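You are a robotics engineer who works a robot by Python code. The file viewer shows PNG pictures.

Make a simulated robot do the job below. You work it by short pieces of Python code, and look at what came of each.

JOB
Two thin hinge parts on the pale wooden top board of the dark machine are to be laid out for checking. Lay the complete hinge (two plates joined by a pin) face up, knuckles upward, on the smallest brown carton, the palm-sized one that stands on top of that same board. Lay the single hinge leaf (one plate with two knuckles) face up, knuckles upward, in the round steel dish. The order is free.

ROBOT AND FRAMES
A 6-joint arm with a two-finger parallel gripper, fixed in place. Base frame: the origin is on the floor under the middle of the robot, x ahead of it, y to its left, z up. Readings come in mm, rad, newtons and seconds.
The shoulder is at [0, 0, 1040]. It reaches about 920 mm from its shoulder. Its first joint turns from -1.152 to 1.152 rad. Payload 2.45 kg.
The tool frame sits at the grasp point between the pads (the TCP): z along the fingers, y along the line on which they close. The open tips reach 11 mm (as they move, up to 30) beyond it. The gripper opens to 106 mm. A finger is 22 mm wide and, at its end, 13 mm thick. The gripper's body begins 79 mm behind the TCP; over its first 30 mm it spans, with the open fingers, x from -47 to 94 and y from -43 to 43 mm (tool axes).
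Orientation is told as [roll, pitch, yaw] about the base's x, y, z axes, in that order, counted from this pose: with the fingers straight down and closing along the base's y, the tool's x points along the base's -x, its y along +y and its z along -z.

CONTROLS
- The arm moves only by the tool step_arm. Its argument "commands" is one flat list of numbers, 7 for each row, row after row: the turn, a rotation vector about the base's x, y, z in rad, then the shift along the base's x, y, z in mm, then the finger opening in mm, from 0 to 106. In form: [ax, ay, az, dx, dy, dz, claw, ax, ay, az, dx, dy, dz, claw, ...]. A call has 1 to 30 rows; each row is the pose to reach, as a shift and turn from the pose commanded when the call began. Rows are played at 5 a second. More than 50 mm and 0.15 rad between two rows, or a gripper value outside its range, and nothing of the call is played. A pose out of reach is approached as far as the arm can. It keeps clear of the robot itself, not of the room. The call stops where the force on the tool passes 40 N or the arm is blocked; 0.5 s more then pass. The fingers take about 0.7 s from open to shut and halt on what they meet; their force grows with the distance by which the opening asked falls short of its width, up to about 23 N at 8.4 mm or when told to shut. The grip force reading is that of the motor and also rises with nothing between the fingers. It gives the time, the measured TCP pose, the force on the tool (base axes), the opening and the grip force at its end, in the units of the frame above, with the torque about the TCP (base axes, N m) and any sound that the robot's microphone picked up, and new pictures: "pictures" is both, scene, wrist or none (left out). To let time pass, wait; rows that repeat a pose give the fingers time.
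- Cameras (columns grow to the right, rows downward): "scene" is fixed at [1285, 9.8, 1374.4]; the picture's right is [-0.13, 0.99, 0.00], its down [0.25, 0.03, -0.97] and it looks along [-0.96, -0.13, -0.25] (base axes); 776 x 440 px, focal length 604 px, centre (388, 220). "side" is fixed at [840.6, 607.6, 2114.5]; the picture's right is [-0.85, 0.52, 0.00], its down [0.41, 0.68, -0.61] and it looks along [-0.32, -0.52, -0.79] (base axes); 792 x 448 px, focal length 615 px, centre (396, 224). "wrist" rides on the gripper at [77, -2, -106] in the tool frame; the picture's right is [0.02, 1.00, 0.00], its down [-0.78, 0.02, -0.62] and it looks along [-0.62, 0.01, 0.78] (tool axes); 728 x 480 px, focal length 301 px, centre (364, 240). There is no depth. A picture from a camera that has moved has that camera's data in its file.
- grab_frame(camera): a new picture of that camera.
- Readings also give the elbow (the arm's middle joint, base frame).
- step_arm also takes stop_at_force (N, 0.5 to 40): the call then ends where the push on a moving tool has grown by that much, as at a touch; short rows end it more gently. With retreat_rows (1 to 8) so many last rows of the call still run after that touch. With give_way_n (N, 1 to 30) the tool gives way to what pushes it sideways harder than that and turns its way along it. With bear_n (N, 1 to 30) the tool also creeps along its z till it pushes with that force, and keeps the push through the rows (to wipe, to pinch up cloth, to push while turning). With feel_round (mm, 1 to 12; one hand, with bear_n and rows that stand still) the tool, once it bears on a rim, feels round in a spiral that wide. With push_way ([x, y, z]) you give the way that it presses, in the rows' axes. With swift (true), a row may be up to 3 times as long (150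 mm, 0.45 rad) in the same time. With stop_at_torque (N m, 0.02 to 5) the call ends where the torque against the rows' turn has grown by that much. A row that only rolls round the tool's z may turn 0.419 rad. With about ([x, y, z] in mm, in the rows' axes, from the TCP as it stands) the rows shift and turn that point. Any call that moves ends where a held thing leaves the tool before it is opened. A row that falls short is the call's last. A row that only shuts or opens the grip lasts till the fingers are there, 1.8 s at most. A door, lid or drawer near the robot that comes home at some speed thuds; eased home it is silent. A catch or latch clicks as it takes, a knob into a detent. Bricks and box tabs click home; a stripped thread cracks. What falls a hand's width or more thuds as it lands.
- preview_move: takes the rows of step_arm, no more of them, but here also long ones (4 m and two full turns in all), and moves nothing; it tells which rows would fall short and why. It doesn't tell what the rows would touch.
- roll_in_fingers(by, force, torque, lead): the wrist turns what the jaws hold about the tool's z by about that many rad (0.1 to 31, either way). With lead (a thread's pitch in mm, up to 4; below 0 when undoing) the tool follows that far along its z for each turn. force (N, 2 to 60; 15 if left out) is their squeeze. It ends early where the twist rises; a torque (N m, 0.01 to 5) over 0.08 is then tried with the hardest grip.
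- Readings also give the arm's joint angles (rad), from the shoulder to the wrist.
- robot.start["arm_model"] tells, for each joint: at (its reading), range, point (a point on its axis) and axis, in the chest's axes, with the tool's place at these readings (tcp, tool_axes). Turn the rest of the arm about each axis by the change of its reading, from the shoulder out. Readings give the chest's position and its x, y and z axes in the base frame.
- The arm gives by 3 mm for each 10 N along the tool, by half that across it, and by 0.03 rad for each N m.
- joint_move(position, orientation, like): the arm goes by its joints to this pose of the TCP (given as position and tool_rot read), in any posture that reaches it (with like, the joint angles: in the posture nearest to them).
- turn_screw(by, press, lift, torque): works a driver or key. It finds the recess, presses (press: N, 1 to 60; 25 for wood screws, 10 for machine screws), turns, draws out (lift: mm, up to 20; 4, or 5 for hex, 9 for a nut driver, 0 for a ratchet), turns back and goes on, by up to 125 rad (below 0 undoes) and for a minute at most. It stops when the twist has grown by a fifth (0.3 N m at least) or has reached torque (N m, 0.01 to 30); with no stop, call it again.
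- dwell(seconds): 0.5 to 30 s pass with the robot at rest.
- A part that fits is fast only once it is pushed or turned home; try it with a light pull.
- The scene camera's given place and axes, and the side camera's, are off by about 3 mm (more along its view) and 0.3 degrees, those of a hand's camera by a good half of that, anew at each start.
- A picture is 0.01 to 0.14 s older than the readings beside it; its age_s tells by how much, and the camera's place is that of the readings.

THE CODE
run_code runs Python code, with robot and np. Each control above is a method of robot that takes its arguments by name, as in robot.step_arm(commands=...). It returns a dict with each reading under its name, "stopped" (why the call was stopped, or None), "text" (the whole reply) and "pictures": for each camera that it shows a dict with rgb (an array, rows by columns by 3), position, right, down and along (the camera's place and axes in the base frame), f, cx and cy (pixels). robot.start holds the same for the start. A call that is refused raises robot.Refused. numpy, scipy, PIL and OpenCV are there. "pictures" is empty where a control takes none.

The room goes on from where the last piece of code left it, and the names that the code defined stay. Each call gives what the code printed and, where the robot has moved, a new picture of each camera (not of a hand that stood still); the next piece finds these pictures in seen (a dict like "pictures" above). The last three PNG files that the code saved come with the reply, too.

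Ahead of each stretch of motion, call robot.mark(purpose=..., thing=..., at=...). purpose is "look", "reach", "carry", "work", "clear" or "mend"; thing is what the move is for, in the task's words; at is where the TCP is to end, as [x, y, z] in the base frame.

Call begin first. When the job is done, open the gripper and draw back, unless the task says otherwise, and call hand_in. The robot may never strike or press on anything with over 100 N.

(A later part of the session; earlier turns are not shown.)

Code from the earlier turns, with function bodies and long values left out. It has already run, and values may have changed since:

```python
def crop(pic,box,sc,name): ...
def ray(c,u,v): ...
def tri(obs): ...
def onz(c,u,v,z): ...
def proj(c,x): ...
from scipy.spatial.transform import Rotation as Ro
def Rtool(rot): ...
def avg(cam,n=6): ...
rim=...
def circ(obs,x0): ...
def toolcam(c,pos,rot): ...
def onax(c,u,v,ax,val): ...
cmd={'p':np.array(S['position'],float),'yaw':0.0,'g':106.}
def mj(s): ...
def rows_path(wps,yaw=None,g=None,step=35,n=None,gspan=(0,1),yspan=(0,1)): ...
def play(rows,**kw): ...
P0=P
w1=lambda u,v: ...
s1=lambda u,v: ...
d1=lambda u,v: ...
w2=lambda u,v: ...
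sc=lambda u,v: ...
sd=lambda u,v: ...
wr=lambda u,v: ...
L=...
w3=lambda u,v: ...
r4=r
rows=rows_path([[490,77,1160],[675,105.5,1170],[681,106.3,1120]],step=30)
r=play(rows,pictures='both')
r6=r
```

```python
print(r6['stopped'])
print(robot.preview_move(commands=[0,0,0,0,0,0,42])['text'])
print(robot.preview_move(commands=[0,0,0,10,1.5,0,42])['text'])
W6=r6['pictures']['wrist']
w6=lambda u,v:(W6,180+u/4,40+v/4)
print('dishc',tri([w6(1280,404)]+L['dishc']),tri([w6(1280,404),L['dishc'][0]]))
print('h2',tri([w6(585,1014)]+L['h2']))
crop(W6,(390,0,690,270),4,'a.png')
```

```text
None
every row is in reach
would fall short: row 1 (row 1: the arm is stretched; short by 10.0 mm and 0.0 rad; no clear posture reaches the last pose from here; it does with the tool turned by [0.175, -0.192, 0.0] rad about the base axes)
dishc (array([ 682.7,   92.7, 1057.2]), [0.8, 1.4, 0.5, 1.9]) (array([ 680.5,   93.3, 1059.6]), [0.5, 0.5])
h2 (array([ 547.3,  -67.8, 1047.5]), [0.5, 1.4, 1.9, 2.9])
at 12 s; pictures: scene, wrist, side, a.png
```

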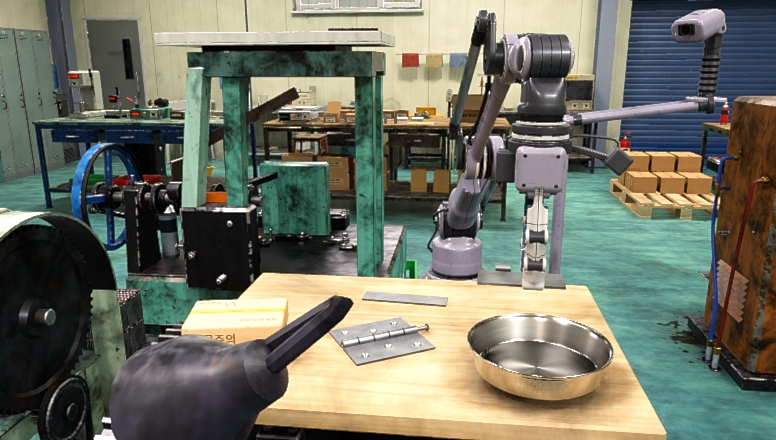

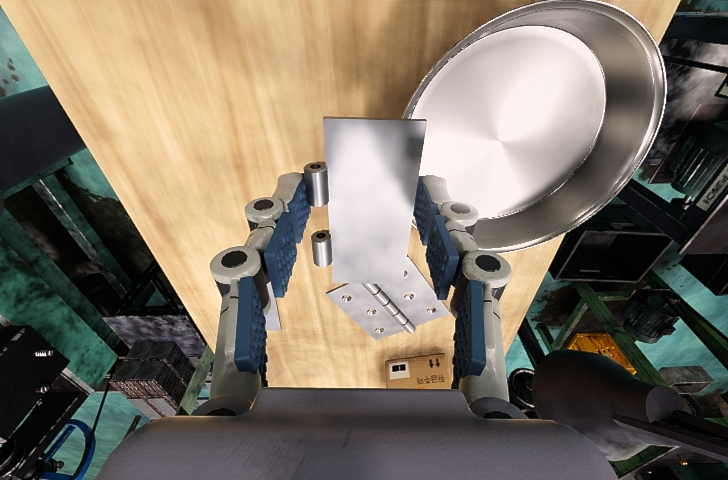

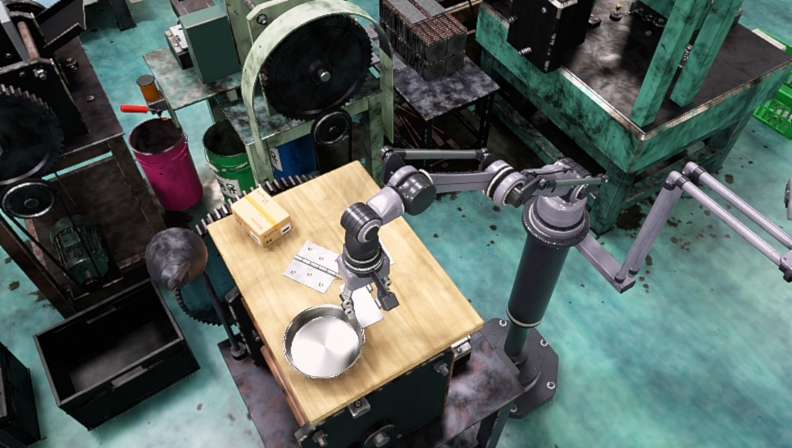

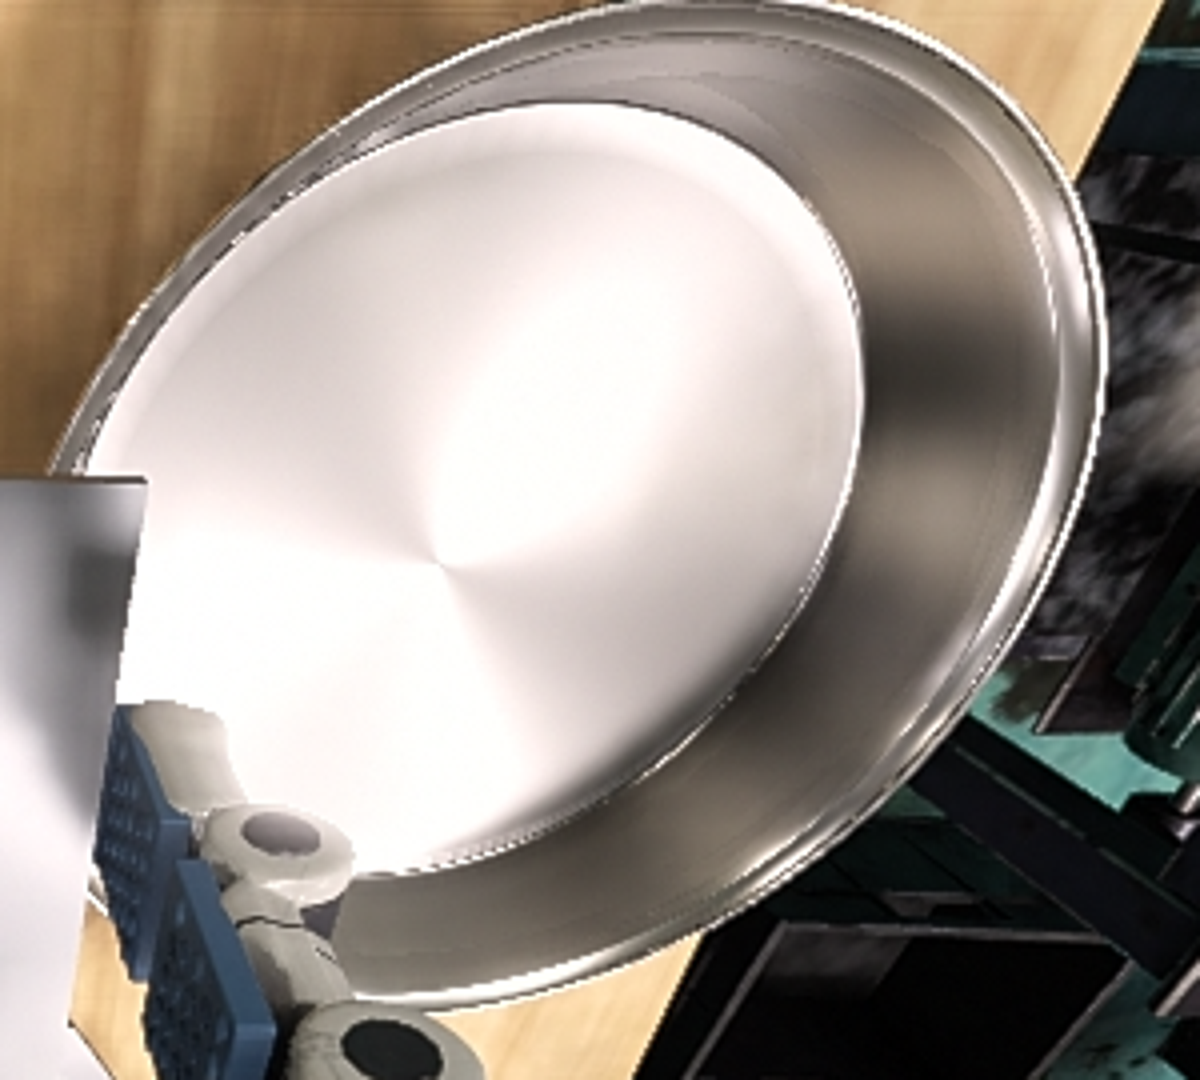

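```python
w7=lambda u,v:(W6,390+u/4,v/4)
fl=[w7(*p) for p in [(863,390),(575,102),(800,190),(810,590),(640,777),(400,872),(90,460),(235,245),(400,140)]]+[w2(*p) for p in [(1270,230),(1190,378),(1000,486),(780,522)]]+[sc(1120,271),sd(404,800),sd(677,765),sd(555,668)]
print('floor',circ(fl,[683,93,1057,64]))
rim2=[w7(*p) for p in [(1108,350),(720,-1),(1000,85),(1030,620),(760,905),(450,1012),(48,470),(330,130)]]+[w2(*p) for p in [(1497,280),(1230,129),(880,667),(1250,565)]]+rim
print('rim',circ(rim2,[683,93,1088,75]))
cur={'p':np.array(r6['position'],float),'R':Ro.from_euler('z',cmd['yaw']),'g':42.}
def ori(yaw,lean): return Ro.from_euler('z',np.radians(yaw))*Ro.from_euler('y',-np.radians(lean))
def row_to(p,R,g=None): return [*(R*cur['R'].inv()).as_rotvec(),*(np.array(p)-cur['p']),cur['g'] if g is None else g]
def tcp_from_tip(tip,R,ext=27.5): return np.array(tip,float)+R.apply([0,0,ext])
def pv(rows): return robot.preview_move(commands=[float(x) for x in np.array(rows).ravel()])['text']
az=np.degrees(np.arctan2(92.7,682.7));er=np.array([np.cos(np.radians(az)),np.sin(np.radians(az)),0])
for lean in (6,8,10,12,15):
  for z in (1060,1105):
    R=ori(az,lean)
    print(lean,z,pv([row_to([560,90,1140],ori(az,lean)),row_to(tcp_from_tip(er*720+[0,0,z],R),R)])[:90])
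```

```text
floor (array([ 682.2,   93.8, 1059.7,   62.8]), array([-1.1, -0.2, -0.3, -0.3, -0.5, -0.4,  0.8,  0.7,  0.1, -1.8,  1.2,
        1.1,  0.7, -0.1,  1.7,  0.7, -2.4]))
rim (array([ 682.7,   93. , 1088. ,   75. ]), array([-1.1, -0.9, -0.7, -0.9,  0.4, -1. ,  0.9,  0.2, -1. , -1.1,  1.2,
        1.9,  0.5, -1.2,  1. ,  3.3, -0.4,  3.9,  2. , -0.8, -1.3,  0.4,
       -3.8,  1.7, -0.5, -1.4, -1.1]))
6 1060 would fall short: row 2 (row 2: the arm is stretched; short by 75.0 mm and 0.0 rad; no cle
6 1105 would fall short: row 2 (row 2: the arm is stretched; short by 85.0 mm and 0.0 rad; no cle
8 1060 would fall short: row 2 (row 2: the arm is stretched; short by 63.0 mm and 0.0 rad; no cle
8 1105 would fall short: row 2 (row 2: the arm is stretched; short by 76.0 mm and 0.0 rad; no cle
10 1060 would fall short: row 2 (row 2: the arm is stretched; short by 50.0 mm and 0.0 rad; no cle
10 1105 would fall short: row 2 (row 2: the arm is stretched; short by 67.0 mm and 0.0 rad; no cle
12 1060 would fall short: row 2 (row 2: the arm is stretched; short by 38.0 mm and 0.0 rad; no cle
12 1105 would fall short: row 2 (row 2: the arm is stretched; short by 56.0 mm and 0.0 rad; no cle
15 1060 would fall short: row 2 (row 2: the arm is stretched; short by 19.0 mm and 0.0 rad; no cle
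15 1105 would fall short: row 2 (row 2: the arm is stretched; short by 41.0 mm and 0.0 rad; no cle
at 12 s; pictures: scene, wrist, side
```

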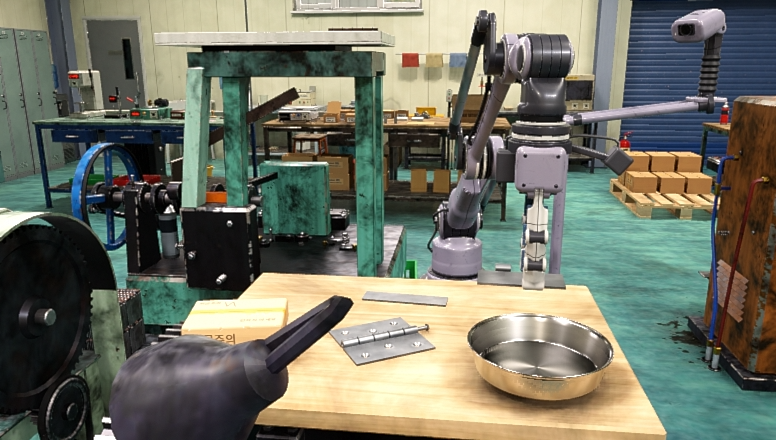

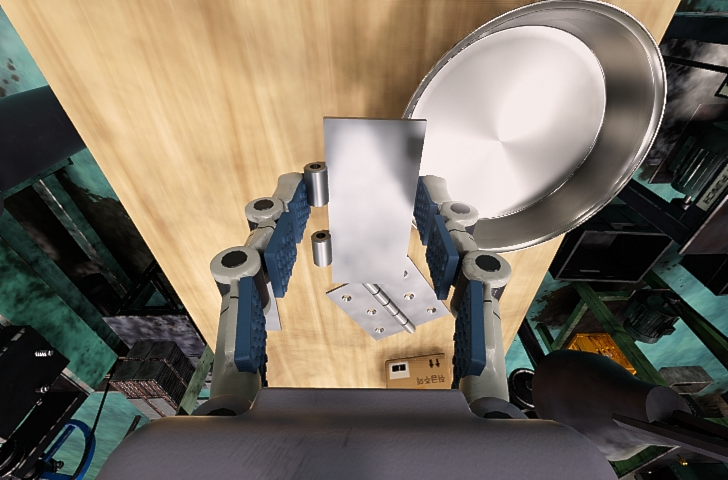

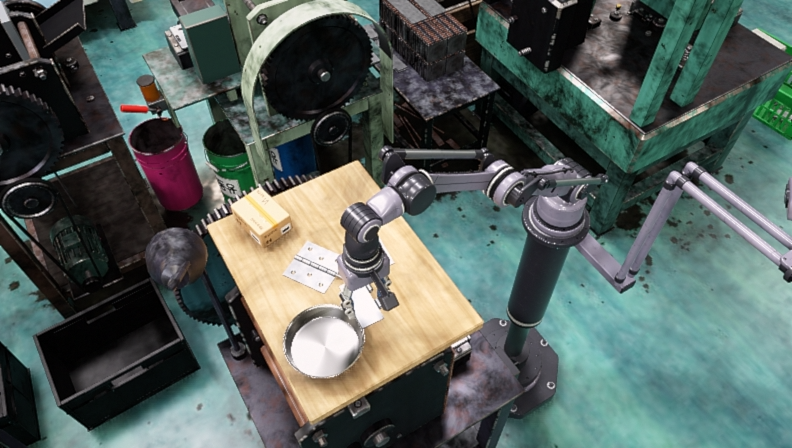

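```python
def stretch(p,R):
    W=np.array(p)+R.apply([0,0,226.]);return np.hypot(np.hypot(W[0],W[1])-100,W[2]-1040)
for lean,z in [(9,1060),(11,1062),(14,1105),(25,1120)]:
    R=ori(az,lean);lo,hi=620,760
    for _ in range(8):
        m=(lo+hi)/2
        if pv([row_to([570,90,1140],R),row_to(tcp_from_tip(er*m+[0,0,z],R),R)]).startswith('every'):lo=m
        else:hi=m
    print(lean,z,lo,stretch(tcp_from_tip(er*lo+[0,0,z],R),R))
print(stretch(cur['p'],cur['R']))
# leaf outline in the hand (yaw-0 axes), bottom face
Rg=Ro.from_euler('xyz',r4['tool_rot']);pg=np.array(r4['position'])
outl=np.array([(458.5,12.5),(462.9,112.6),(506.8,111),(503,10.8)])
leaf=[]
for i in range(4):
    for t in np.linspace(0,1,20,endpoint=False): leaf.append([*(outl[i]*(1-t)+outl[(i+1)%4]*t),1045.3])
leaf+= [[452,92,1048],[451.5,74,1048],[450.3,52,1048],[449.6,33,1048]]
leafH=Rg.inv().apply(np.array(leaf)-pg);print(leafH[[0,20,40,60,80,83]].round(1))
```

```text
9 1060 679.0625 603.3771831506548
11 1062 687.265625 603.1285625806686
14 1105 679.0625 603.9471503754608
25 1120 725.0 603.43179577573
600.9923140043633
[[ 63.3 -18.5 -27.9]
 [-36.9 -18.4 -27.6]
 [-37.2  25.5 -27.6]
 [ 63.1  26.1 -27.9]
 [-15.9 -28.4 -25. ]
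 [ 43.2 -28.2 -25.2]]
at 12 s; pictures: scene, wrist, side
```

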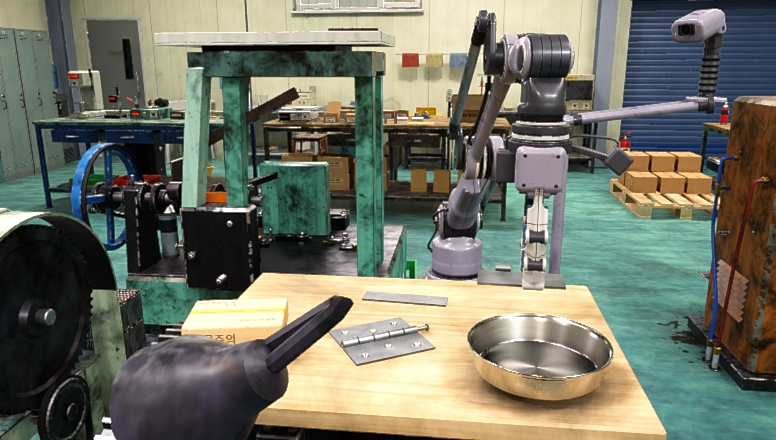

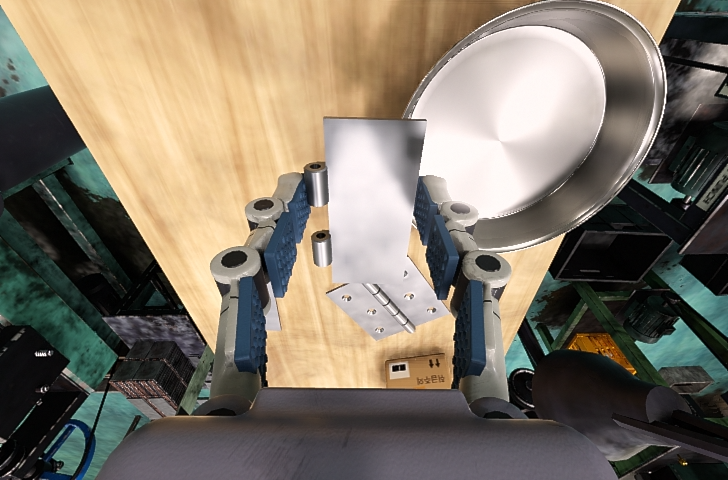

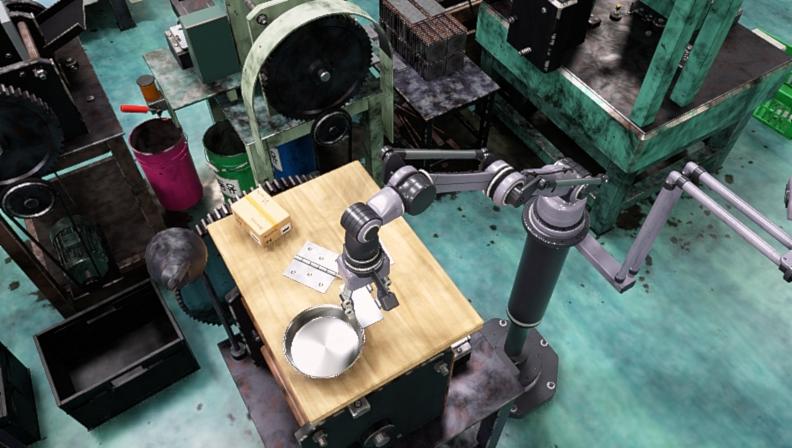

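```python
DC=np.array([682.5,93.2])
prof=np.array([(63+8*t,1059+26*t) for t in np.linspace(0,1,27)]+[(73,1088),(75,1088),(76,1087)]+[(65+9*t,1046+39*t) for t in np.linspace(0,1,27)])
def dishclear(pts):
    rz=np.c_[np.linalg.norm(pts[:,:2]-DC,axis=1),pts[:,2]]
    return np.linalg.norm(rz[:,None]-prof[None],axis=2).min()
from scipy.special import comb
def bez(C,s):
    C=np.array(C,float);k=len(C)-1;return sum(comb(k,i)*(1-s)**(k-i)*s**i*C[i] for i in range(k+1))
def go(poses,**kw):
    rows=[row_to(*q) for q in poses]
    r=robot.step_arm(commands=[float(x) for x in np.array(rows).ravel()],**kw)
    if r['stopped'] is None and 'out of reach' not in r['text']:
        cur['p']=np.array(poses[-1][0],float);cur['R']=poses[-1][1]
    else:
        cur['p']=np.array(r['position'],float);cur['R']=Ro.from_euler('xyz',r['tool_rot'])
    cur['g']=rows[-1][6];print(r['text']);return r
def steps(poses):
    ps=[(cur['p'],cur['R'])]+[q[:2] for q in poses]
    return max(np.linalg.norm(a[0]-b[0]) for a,b in zip(ps,ps[1:])),max((b[1]*a[1].inv()).magnitude() for a,b in zip(ps,ps[1:]))
tip0=cur['p']-[0,0,27.5];y0=cmd['yaw'];n=18;poses=[]
for i in range(1,n+1):
    s=mj(i/n)
    R=Ro.from_euler('y',-np.radians(bez([0,9,17,15.5],s)))*Ro.from_euler('z',y0*(1-s))
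    tip=bez([tip0,[620,92.5,1123],[661,90.5,1120],[667,90.5,1102]],s)
    p=tcp_from_tip(tip,R);poses.append((p,R))
    print(tip.round(0),round(stretch(p,R),1),round(dishclear(p+R.apply(leafH)),1))
print(steps(poses),pv([row_to(*q) for q in poses]))
```

```text
[ 591.   93. 1123.] 600.8 34.7
[ 594.   93. 1123.] 600.1 35.0
[ 597.   93. 1123.] 599.2 35.5
[ 602.   93. 1123.] 598.0 35.6
[ 608.   93. 1123.] 596.7 35.2
[ 615.   92. 1122.] 595.4 33.2
[ 622.   92. 1121.] 594.2 30.8
[ 630.   92. 1121.] 593.1 28.0
[ 638.   92. 1119.] 592.1 24.5
[ 645.   91. 1118.] 591.5 20.5
[ 651.   91. 1116.] 591.0 17.5
[ 656.   91. 1113.] 590.8 15.9
[ 660.   91. 1111.] 590.8 16.0
[ 663.   91. 1108.] 590.9 16.6
[ 665.   91. 1106.] 591.1 17.1
[ 666.   91. 1104.] 591.3 17.2
[ 667.   91. 1102.] 591.5 16.6
[ 667.   90. 1102.] 591.5 16.4
(np.float64(6.936941557908898), 0.13659526889434262) every row is in reach
at 12 s; pictures: scene, wrist, side
```

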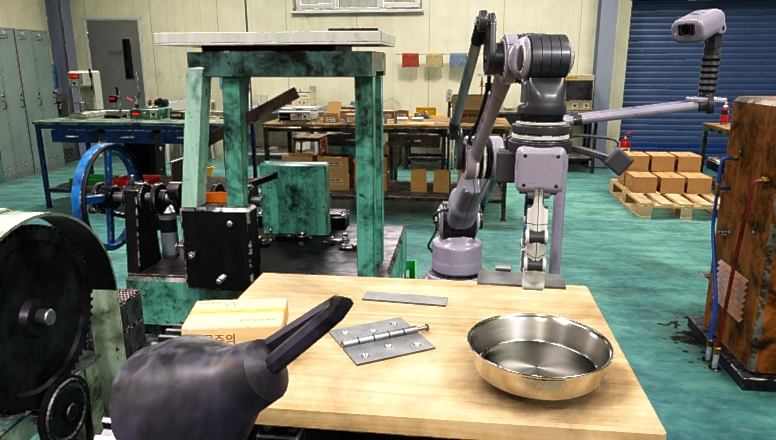

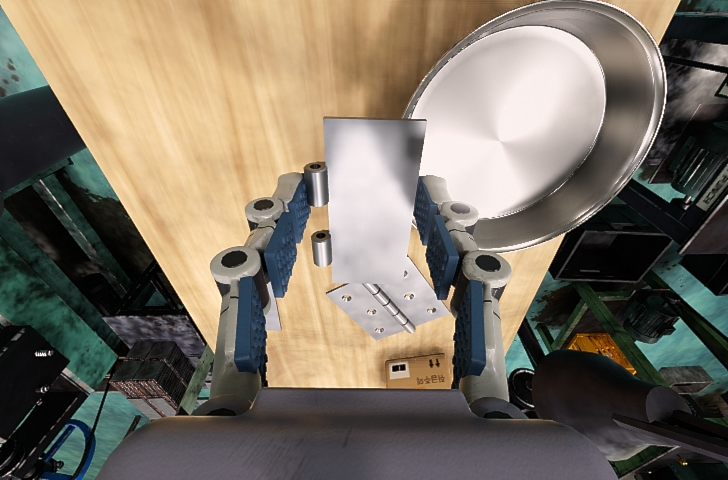

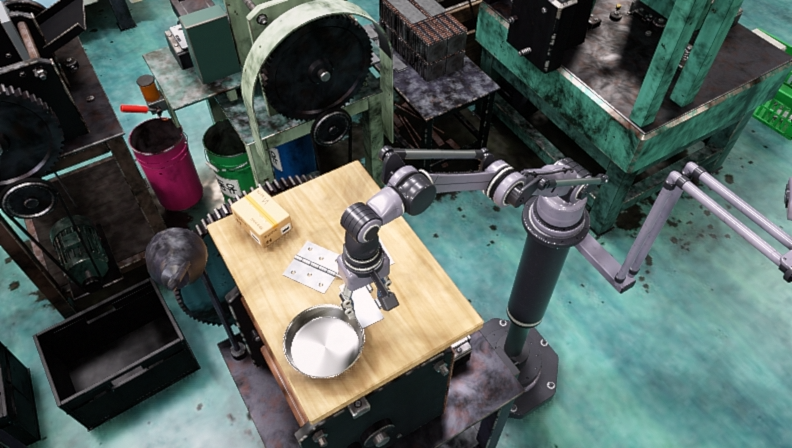

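```python
robot.mark(purpose="carry",thing="single hinge leaf",at=[662.5,90.5,1087.0])
r=go(poses,pictures='both');r7=r
crop(r['pictures']['scene'],(440,270,640,420),6,'b.png')
```

```text
clock: 16.2
position: [658.7, 90.4, 1128.2]
tool_rot: [0.005, -0.276, -0.001]
ft_force: [-0.3, 0.0, -0.5]
wrist_torque: [0.02, 0.03, -0.01]
finger_gap: 53.6
grip_force: 21.6
joint angles: [-0.147, 0.846, 0.0, 1.218, -0.037, 1.299, 0.152]
elbow: [230.6, 34.1, 1245.3]
joints allow a turn about the tool's z of: [2.793, -3.142]
chest position: [-0.1, 0.2, 1039.8]
chest axes: [[1.0, 0.0, 0.0], [0.0, 1.0, 0.0], [0.0, 0.0, 1.0]]
at 16 s; pictures: scene, wrist, side, b.png
```

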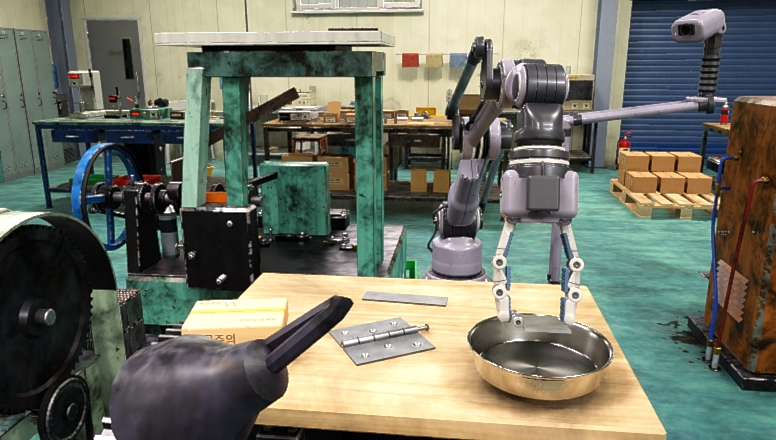

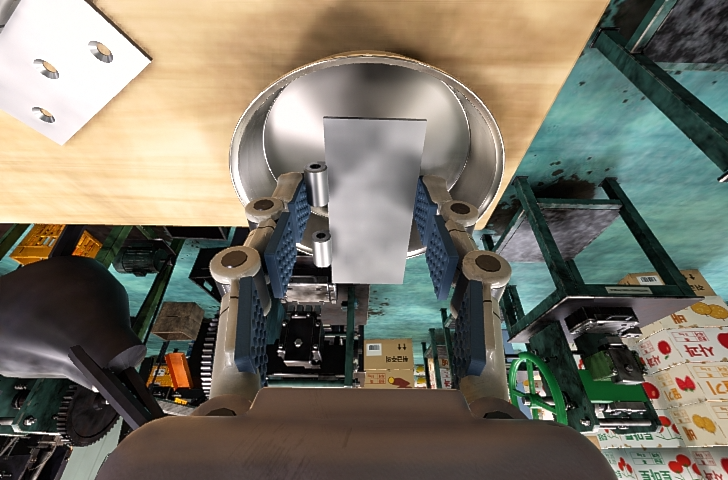

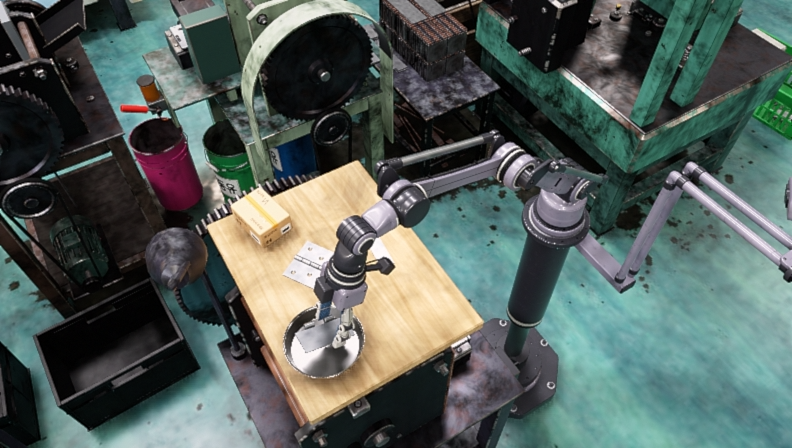

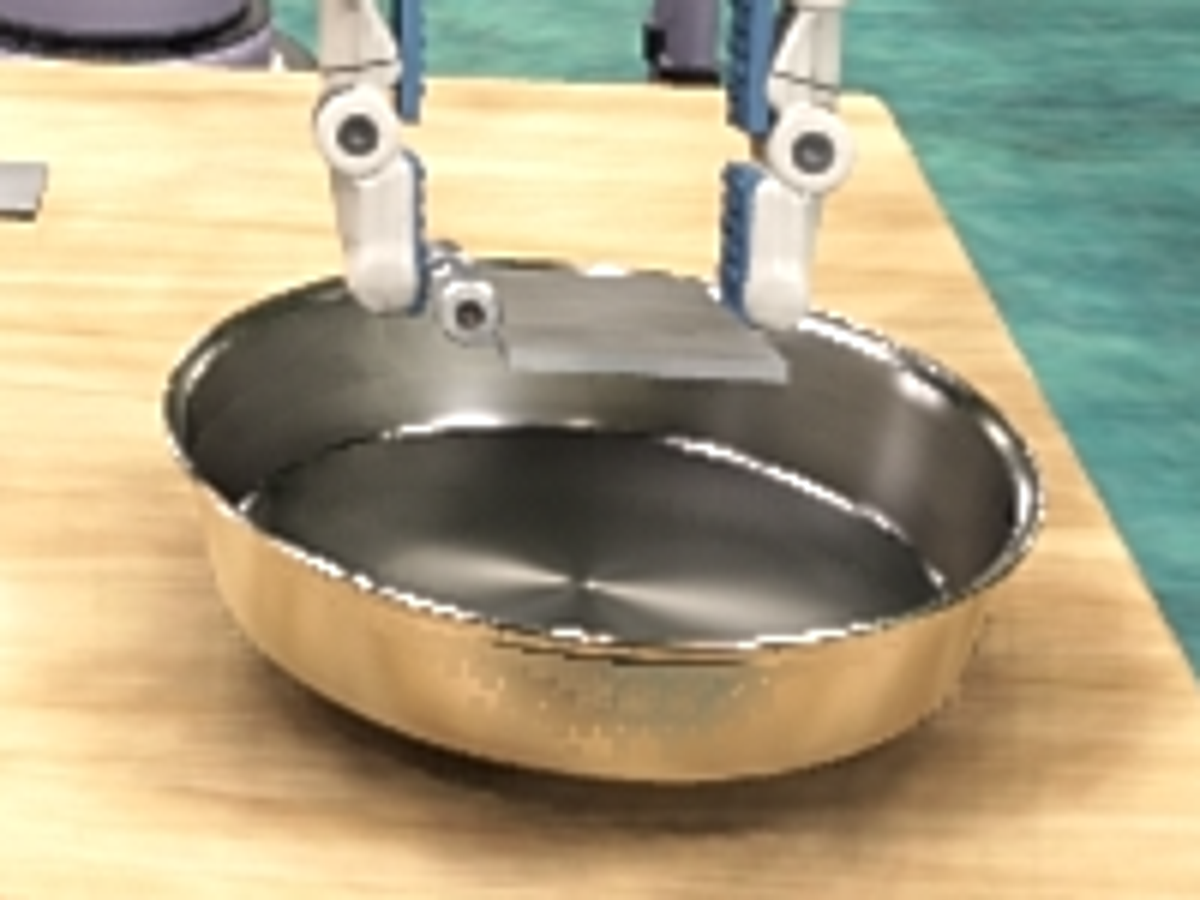

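```python
poses=[]
for z in [1098,1093,1088,1083,1078,1074,1071,1069,1067.5,1066,1064.8,1063.6,1062.4,1061.2,1060,1059,1058,1057]:
    lean=np.interp(z,[1057,1066,1075,1102],[8.6,9.2,10.6,15.5]);R=ori(0,lean)
    p=tcp_from_tip([667.3,90.5,z],R);poses.append((p,R))
print([round(stretch(*q),1) for q in poses],[round(dishclear(q[0]+q[1].apply(leafH)),1) for q in poses])
t=pv([row_to(*q) for q in poses]);print(t)
if t.startswith('every'):
    r=go(poses,stop_at_force=3.5,pictures='both');r8=r
    crop(r['pictures']['scene'],(440,270,640,420),6,'b.png')
    crop(r['pictures']['wrist'],(200,50,540,330),4,'a.png')
```

```text
[np.float64(592.8), np.float64(594.1), np.float64(595.4), np.float64(596.7), np.float64(598.1), np.float64(599.1), np.float64(599.6), np.float64(600.0), np.float64(600.3), np.float64(600.6), np.float64(600.4), np.float64(600.1), np.float64(599.9), np.float64(599.7), np.float64(599.5), np.float64(599.3), np.float64(599.2), np.float64(599.0)] [np.float64(15.3), np.float64(13.9), np.float64(12.5), np.float64(11.0), np.float64(9.6), np.float64(8.5), np.float64(7.7), np.float64(7.1), np.float64(6.7), np.float64(6.3), np.float64(6.3), np.float64(6.4), np.float64(6.7), np.float64(7.2), np.float64(7.8), np.float64(8.4), np.float64(9.1), np.float64(9.2)]
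every row is in reach
clock: 19.2
position: [661.4, 89.7, 1092.7]
tool_rot: [-0.002, -0.163, 0.001]
ft_force: [-0.2, 0.3, 0.4]
wrist_torque: [0.03, 0.09, 0.01]
finger_gap: 53.6
grip_force: 22.1
joint angles: [-0.143, 1.035, 0.0, 1.154, -0.023, 1.41, 0.143]
elbow: [264.7, 38.4, 1198.2]
joints allow a turn about the tool's z of: [2.793, -3.142]
chest position: [-0.1, 0.2, 1039.8]
chest axes: [[1.0, 0.0, 0.0], [0.0, 1.0, 0.0], [0.0, 0.0, 1.0]]
stopped in row 12: the force on the tool changed by as much as was asked; the commanded pose now lies on the row's line, as far along as the tool got
at 19 s; pictures: scene, wrist, side, b.png, a.png
```

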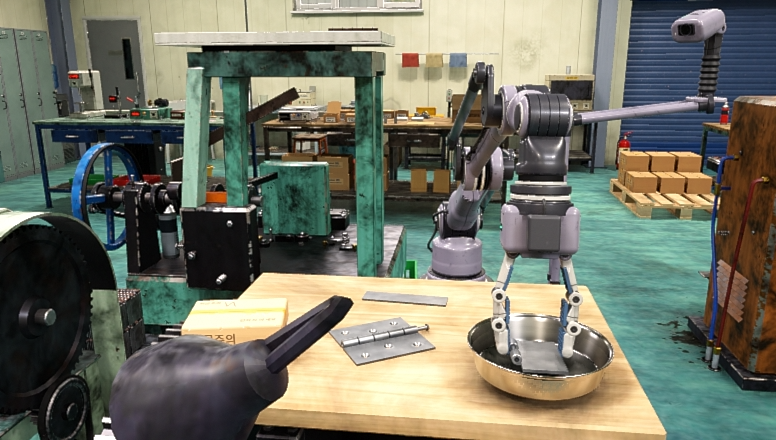

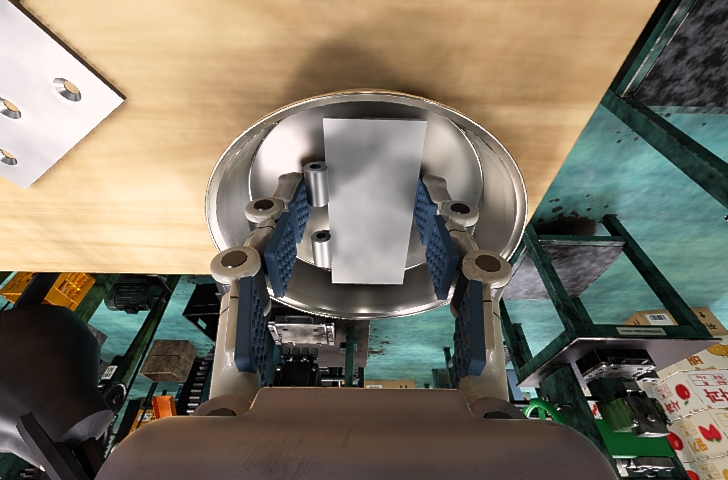

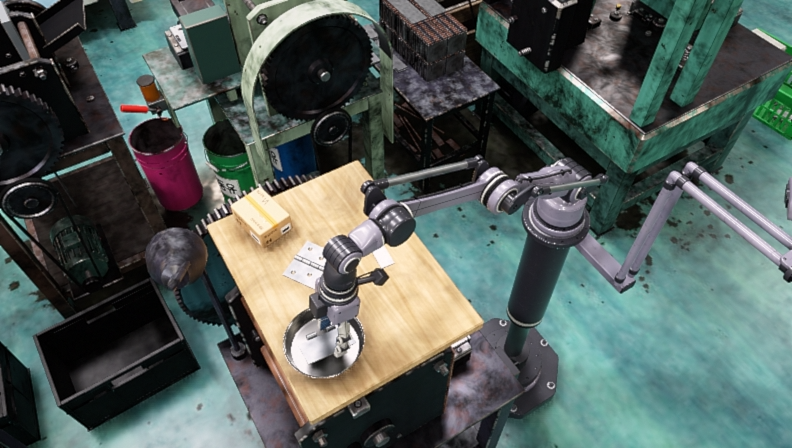

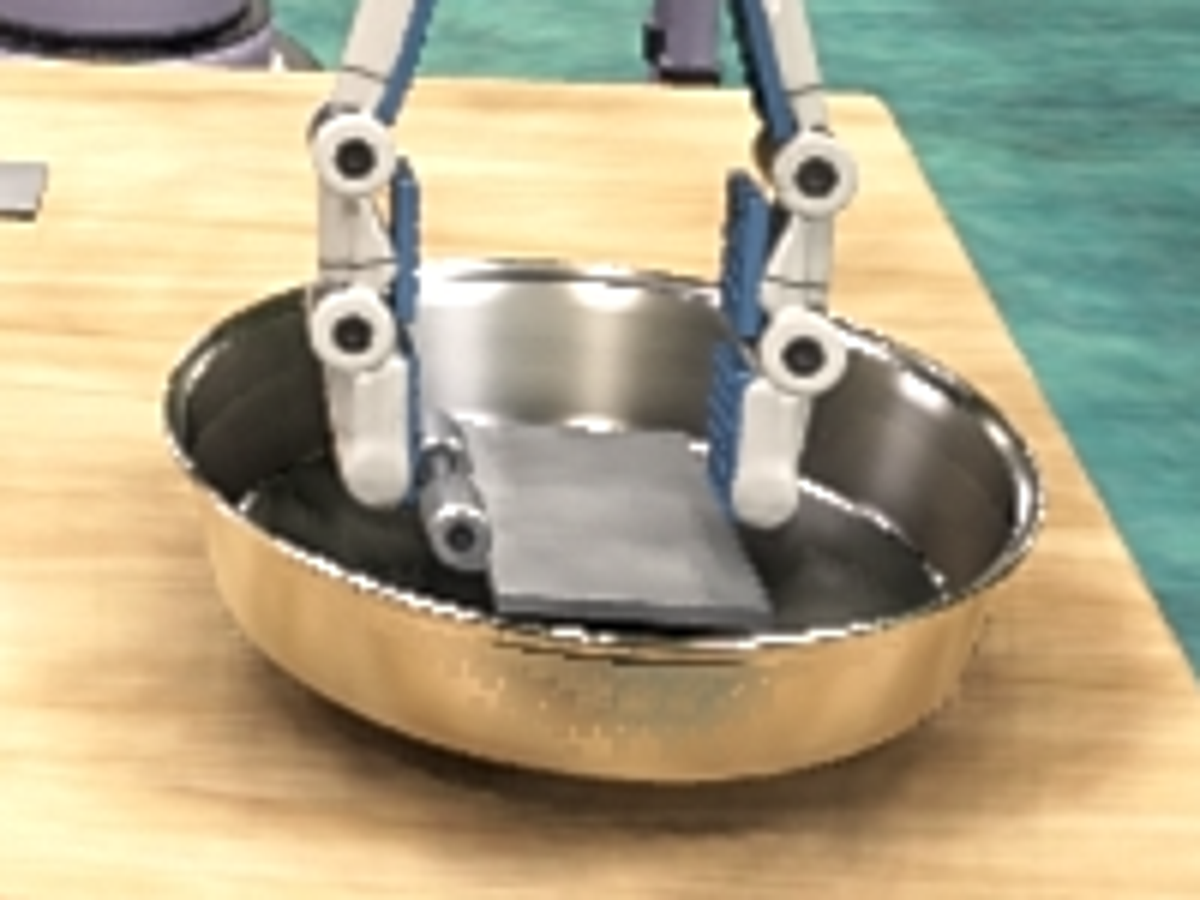

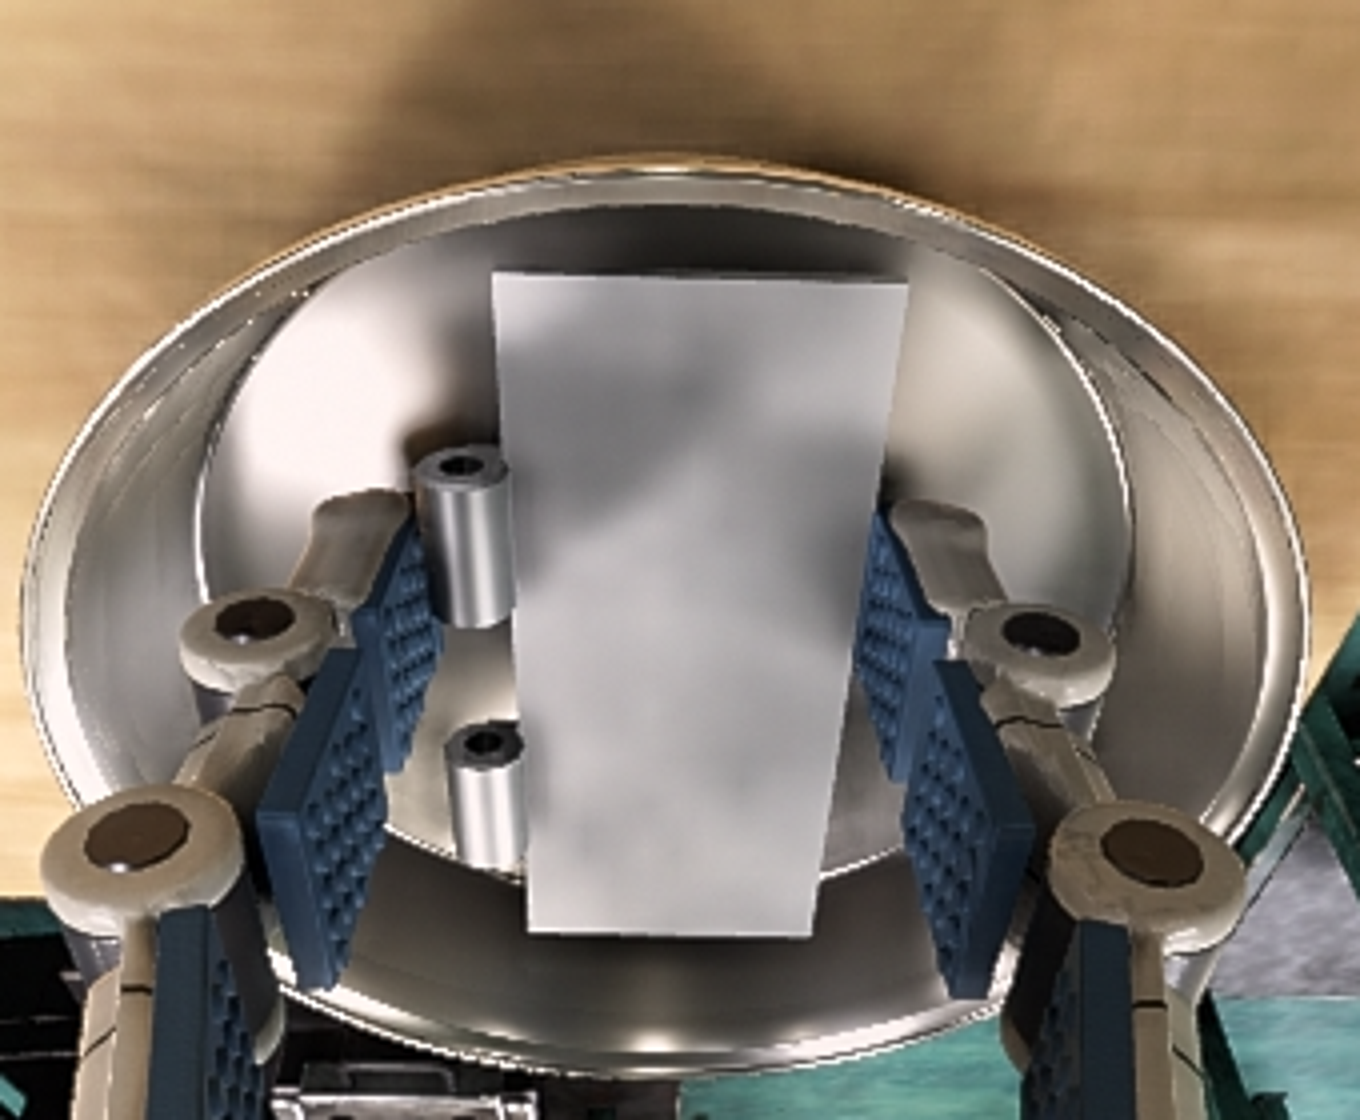

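```python
p=cur['p'].copy();R=cur['R']
poses=[(p+[0,0,-dz],R,g) for dz,g in [(0.3,50),(1.2,50),(2.2,50),(3.2,50),(4.0,50),(4.3,50),(4.4,54),(4.4,59),(4.4,64)]]
r=go(poses,pictures='both');r9=r
crop(r['pictures']['scene'],(440,270,640,420),6,'b.png')
crop(r['pictures']['wrist'],(200,50,540,330),4,'a.png')
```

```text
clock: 21.5
position: [661.8, 88.7, 1087.8]
tool_rot: [0.002, -0.161, -0.001]
ft_force: [0.2, -0.1, -0.7]
mean force: [-0.21, 0.11, 0.0]
wrist_torque: [-0.02, 0.01, 0.03]
finger_gap: 64.6
grip_force: 0.1
joint angles: [-0.141, 1.009, 0.0, 1.199, -0.021, 1.412, 0.141]
elbow: [262.0, 36.2, 1206.8]
joints allow a turn about the tool's z of: [2.793, -3.142]
chest position: [-0.1, 0.2, 1039.8]
chest axes: [[1.0, 0.0, 0.0], [0.0, 1.0, 0.0], [0.0, 0.0, 1.0]]
at 22 s; pictures: scene, wrist, side, b.png, a.png
```

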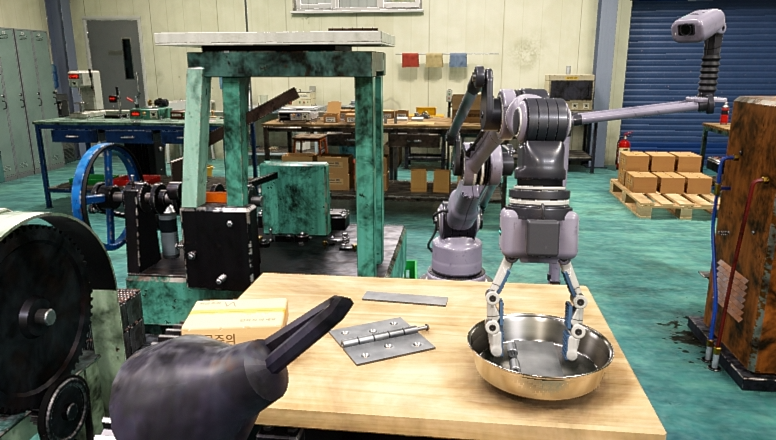

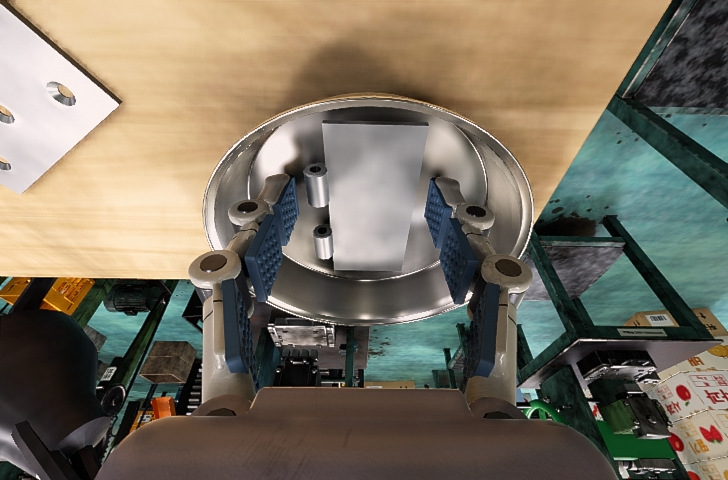

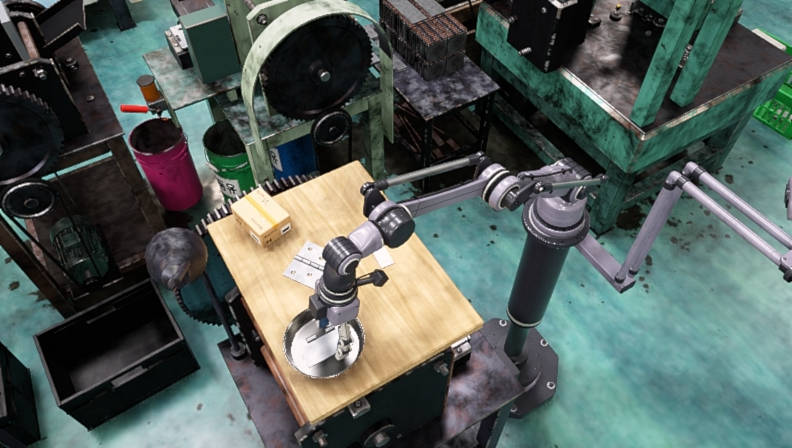

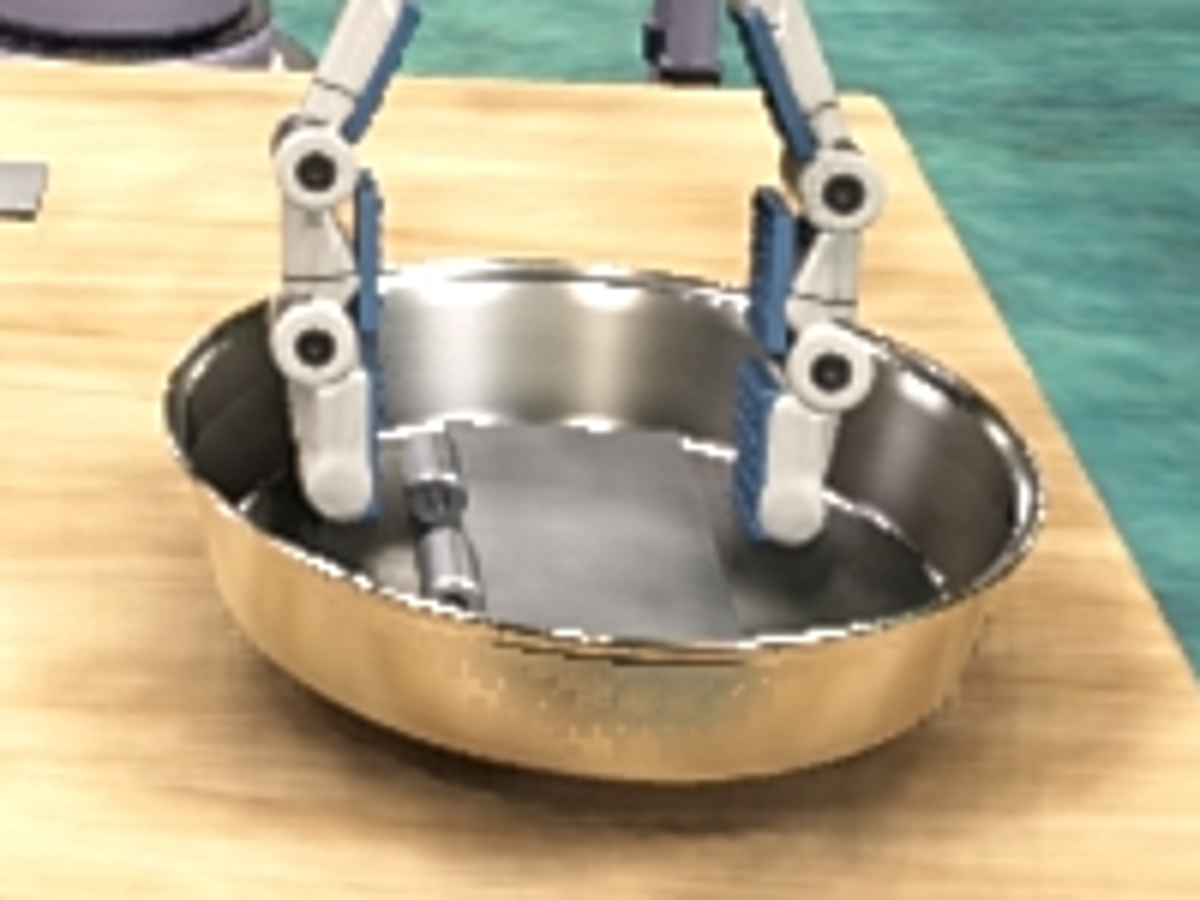

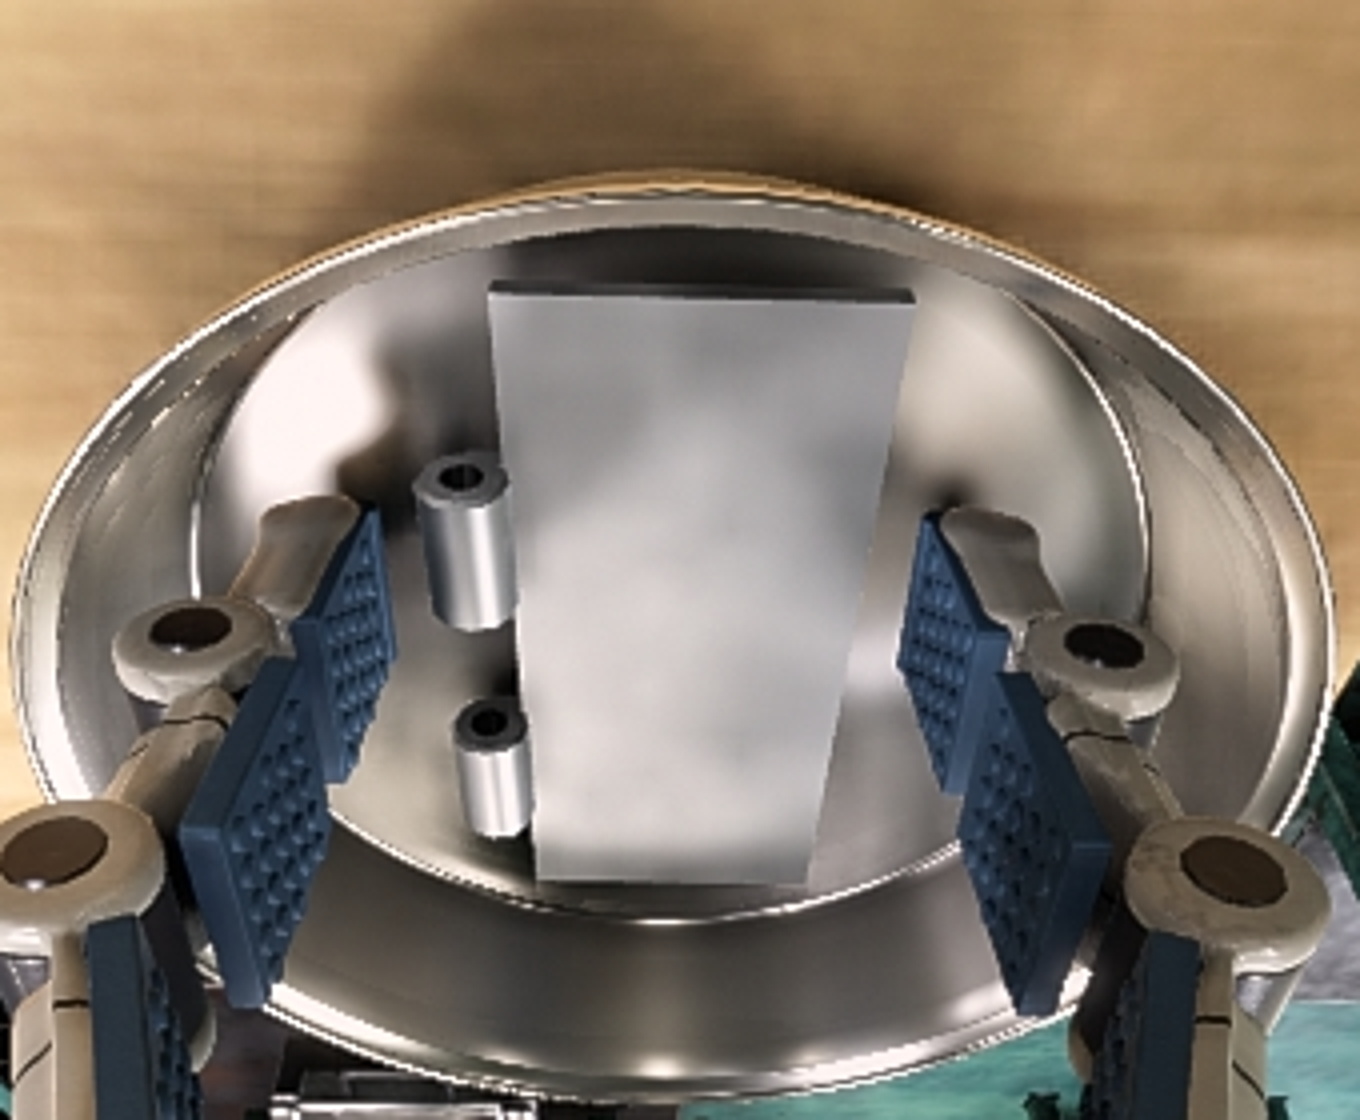

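```python
cc=np.array([onz(*sd(*p),1093) for p in [(279,150),(397,259),(283,340),(163,223)]]);print(cc.round(1),cc.mean(0))
print(tri([(W6,387,361),sd(409,311)]))
crop(W6,(370,340,470,400),10,'a.png')
crop(P0['side'],(220,175,310,260),12,'b.png')
CT=np.array([661.2,-246.6,1093])
for yaw in (12,0,-20,-58,-78):
    out=[]
    for lean in (20,22,24,26,28,30,35,40):
        R=ori(yaw,lean);e=np.array([np.cos(np.radians(yaw)),np.sin(np.radians(yaw)),0])
        tip=CT+3*e+[0,0,2.5+11*np.sin(np.radians(lean))]
        out.append((lean,round(float(stretch(tcp_from_tip(tip,R,29.7),R)))))
    print(yaw,out)
W7=r7['pictures']['wrist']
crop(W7,(0,0,200,160),6,'c.png')
```

```text
[[ 635.8 -302.1 1093. ]
 [ 613.3 -199.3 1093. ]
 [ 686.5 -181.5 1093. ]
 [ 709.7 -286.8 1093. ]] [ 661.31540873 -242.43834967 1093.        ]
(array([ 613.1, -198.4, 1048.7]), [0.3, 0.3])
12 [(20, 614), (22, 607), (24, 600), (26, 592), (28, 585), (30, 578), (35, 560), (40, 542)]
0 [(20, 606), (22, 598), (24, 590), (26, 582), (28, 574), (30, 566), (35, 546), (40, 525)]
-20 [(20, 601), (22, 593), (24, 584), (26, 575), (28, 566), (30, 558), (35, 536), (40, 514)]
-58 [(20, 618), (22, 611), (24, 605), (26, 598), (28, 591), (30, 584), (35, 567), (40, 551)]
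-78 [(20, 639), (22, 634), (24, 630), (26, 625), (28, 620), (30, 616), (35, 604), (40, 593)]
at 22 s; pictures: a.png, b.png, c.png
```

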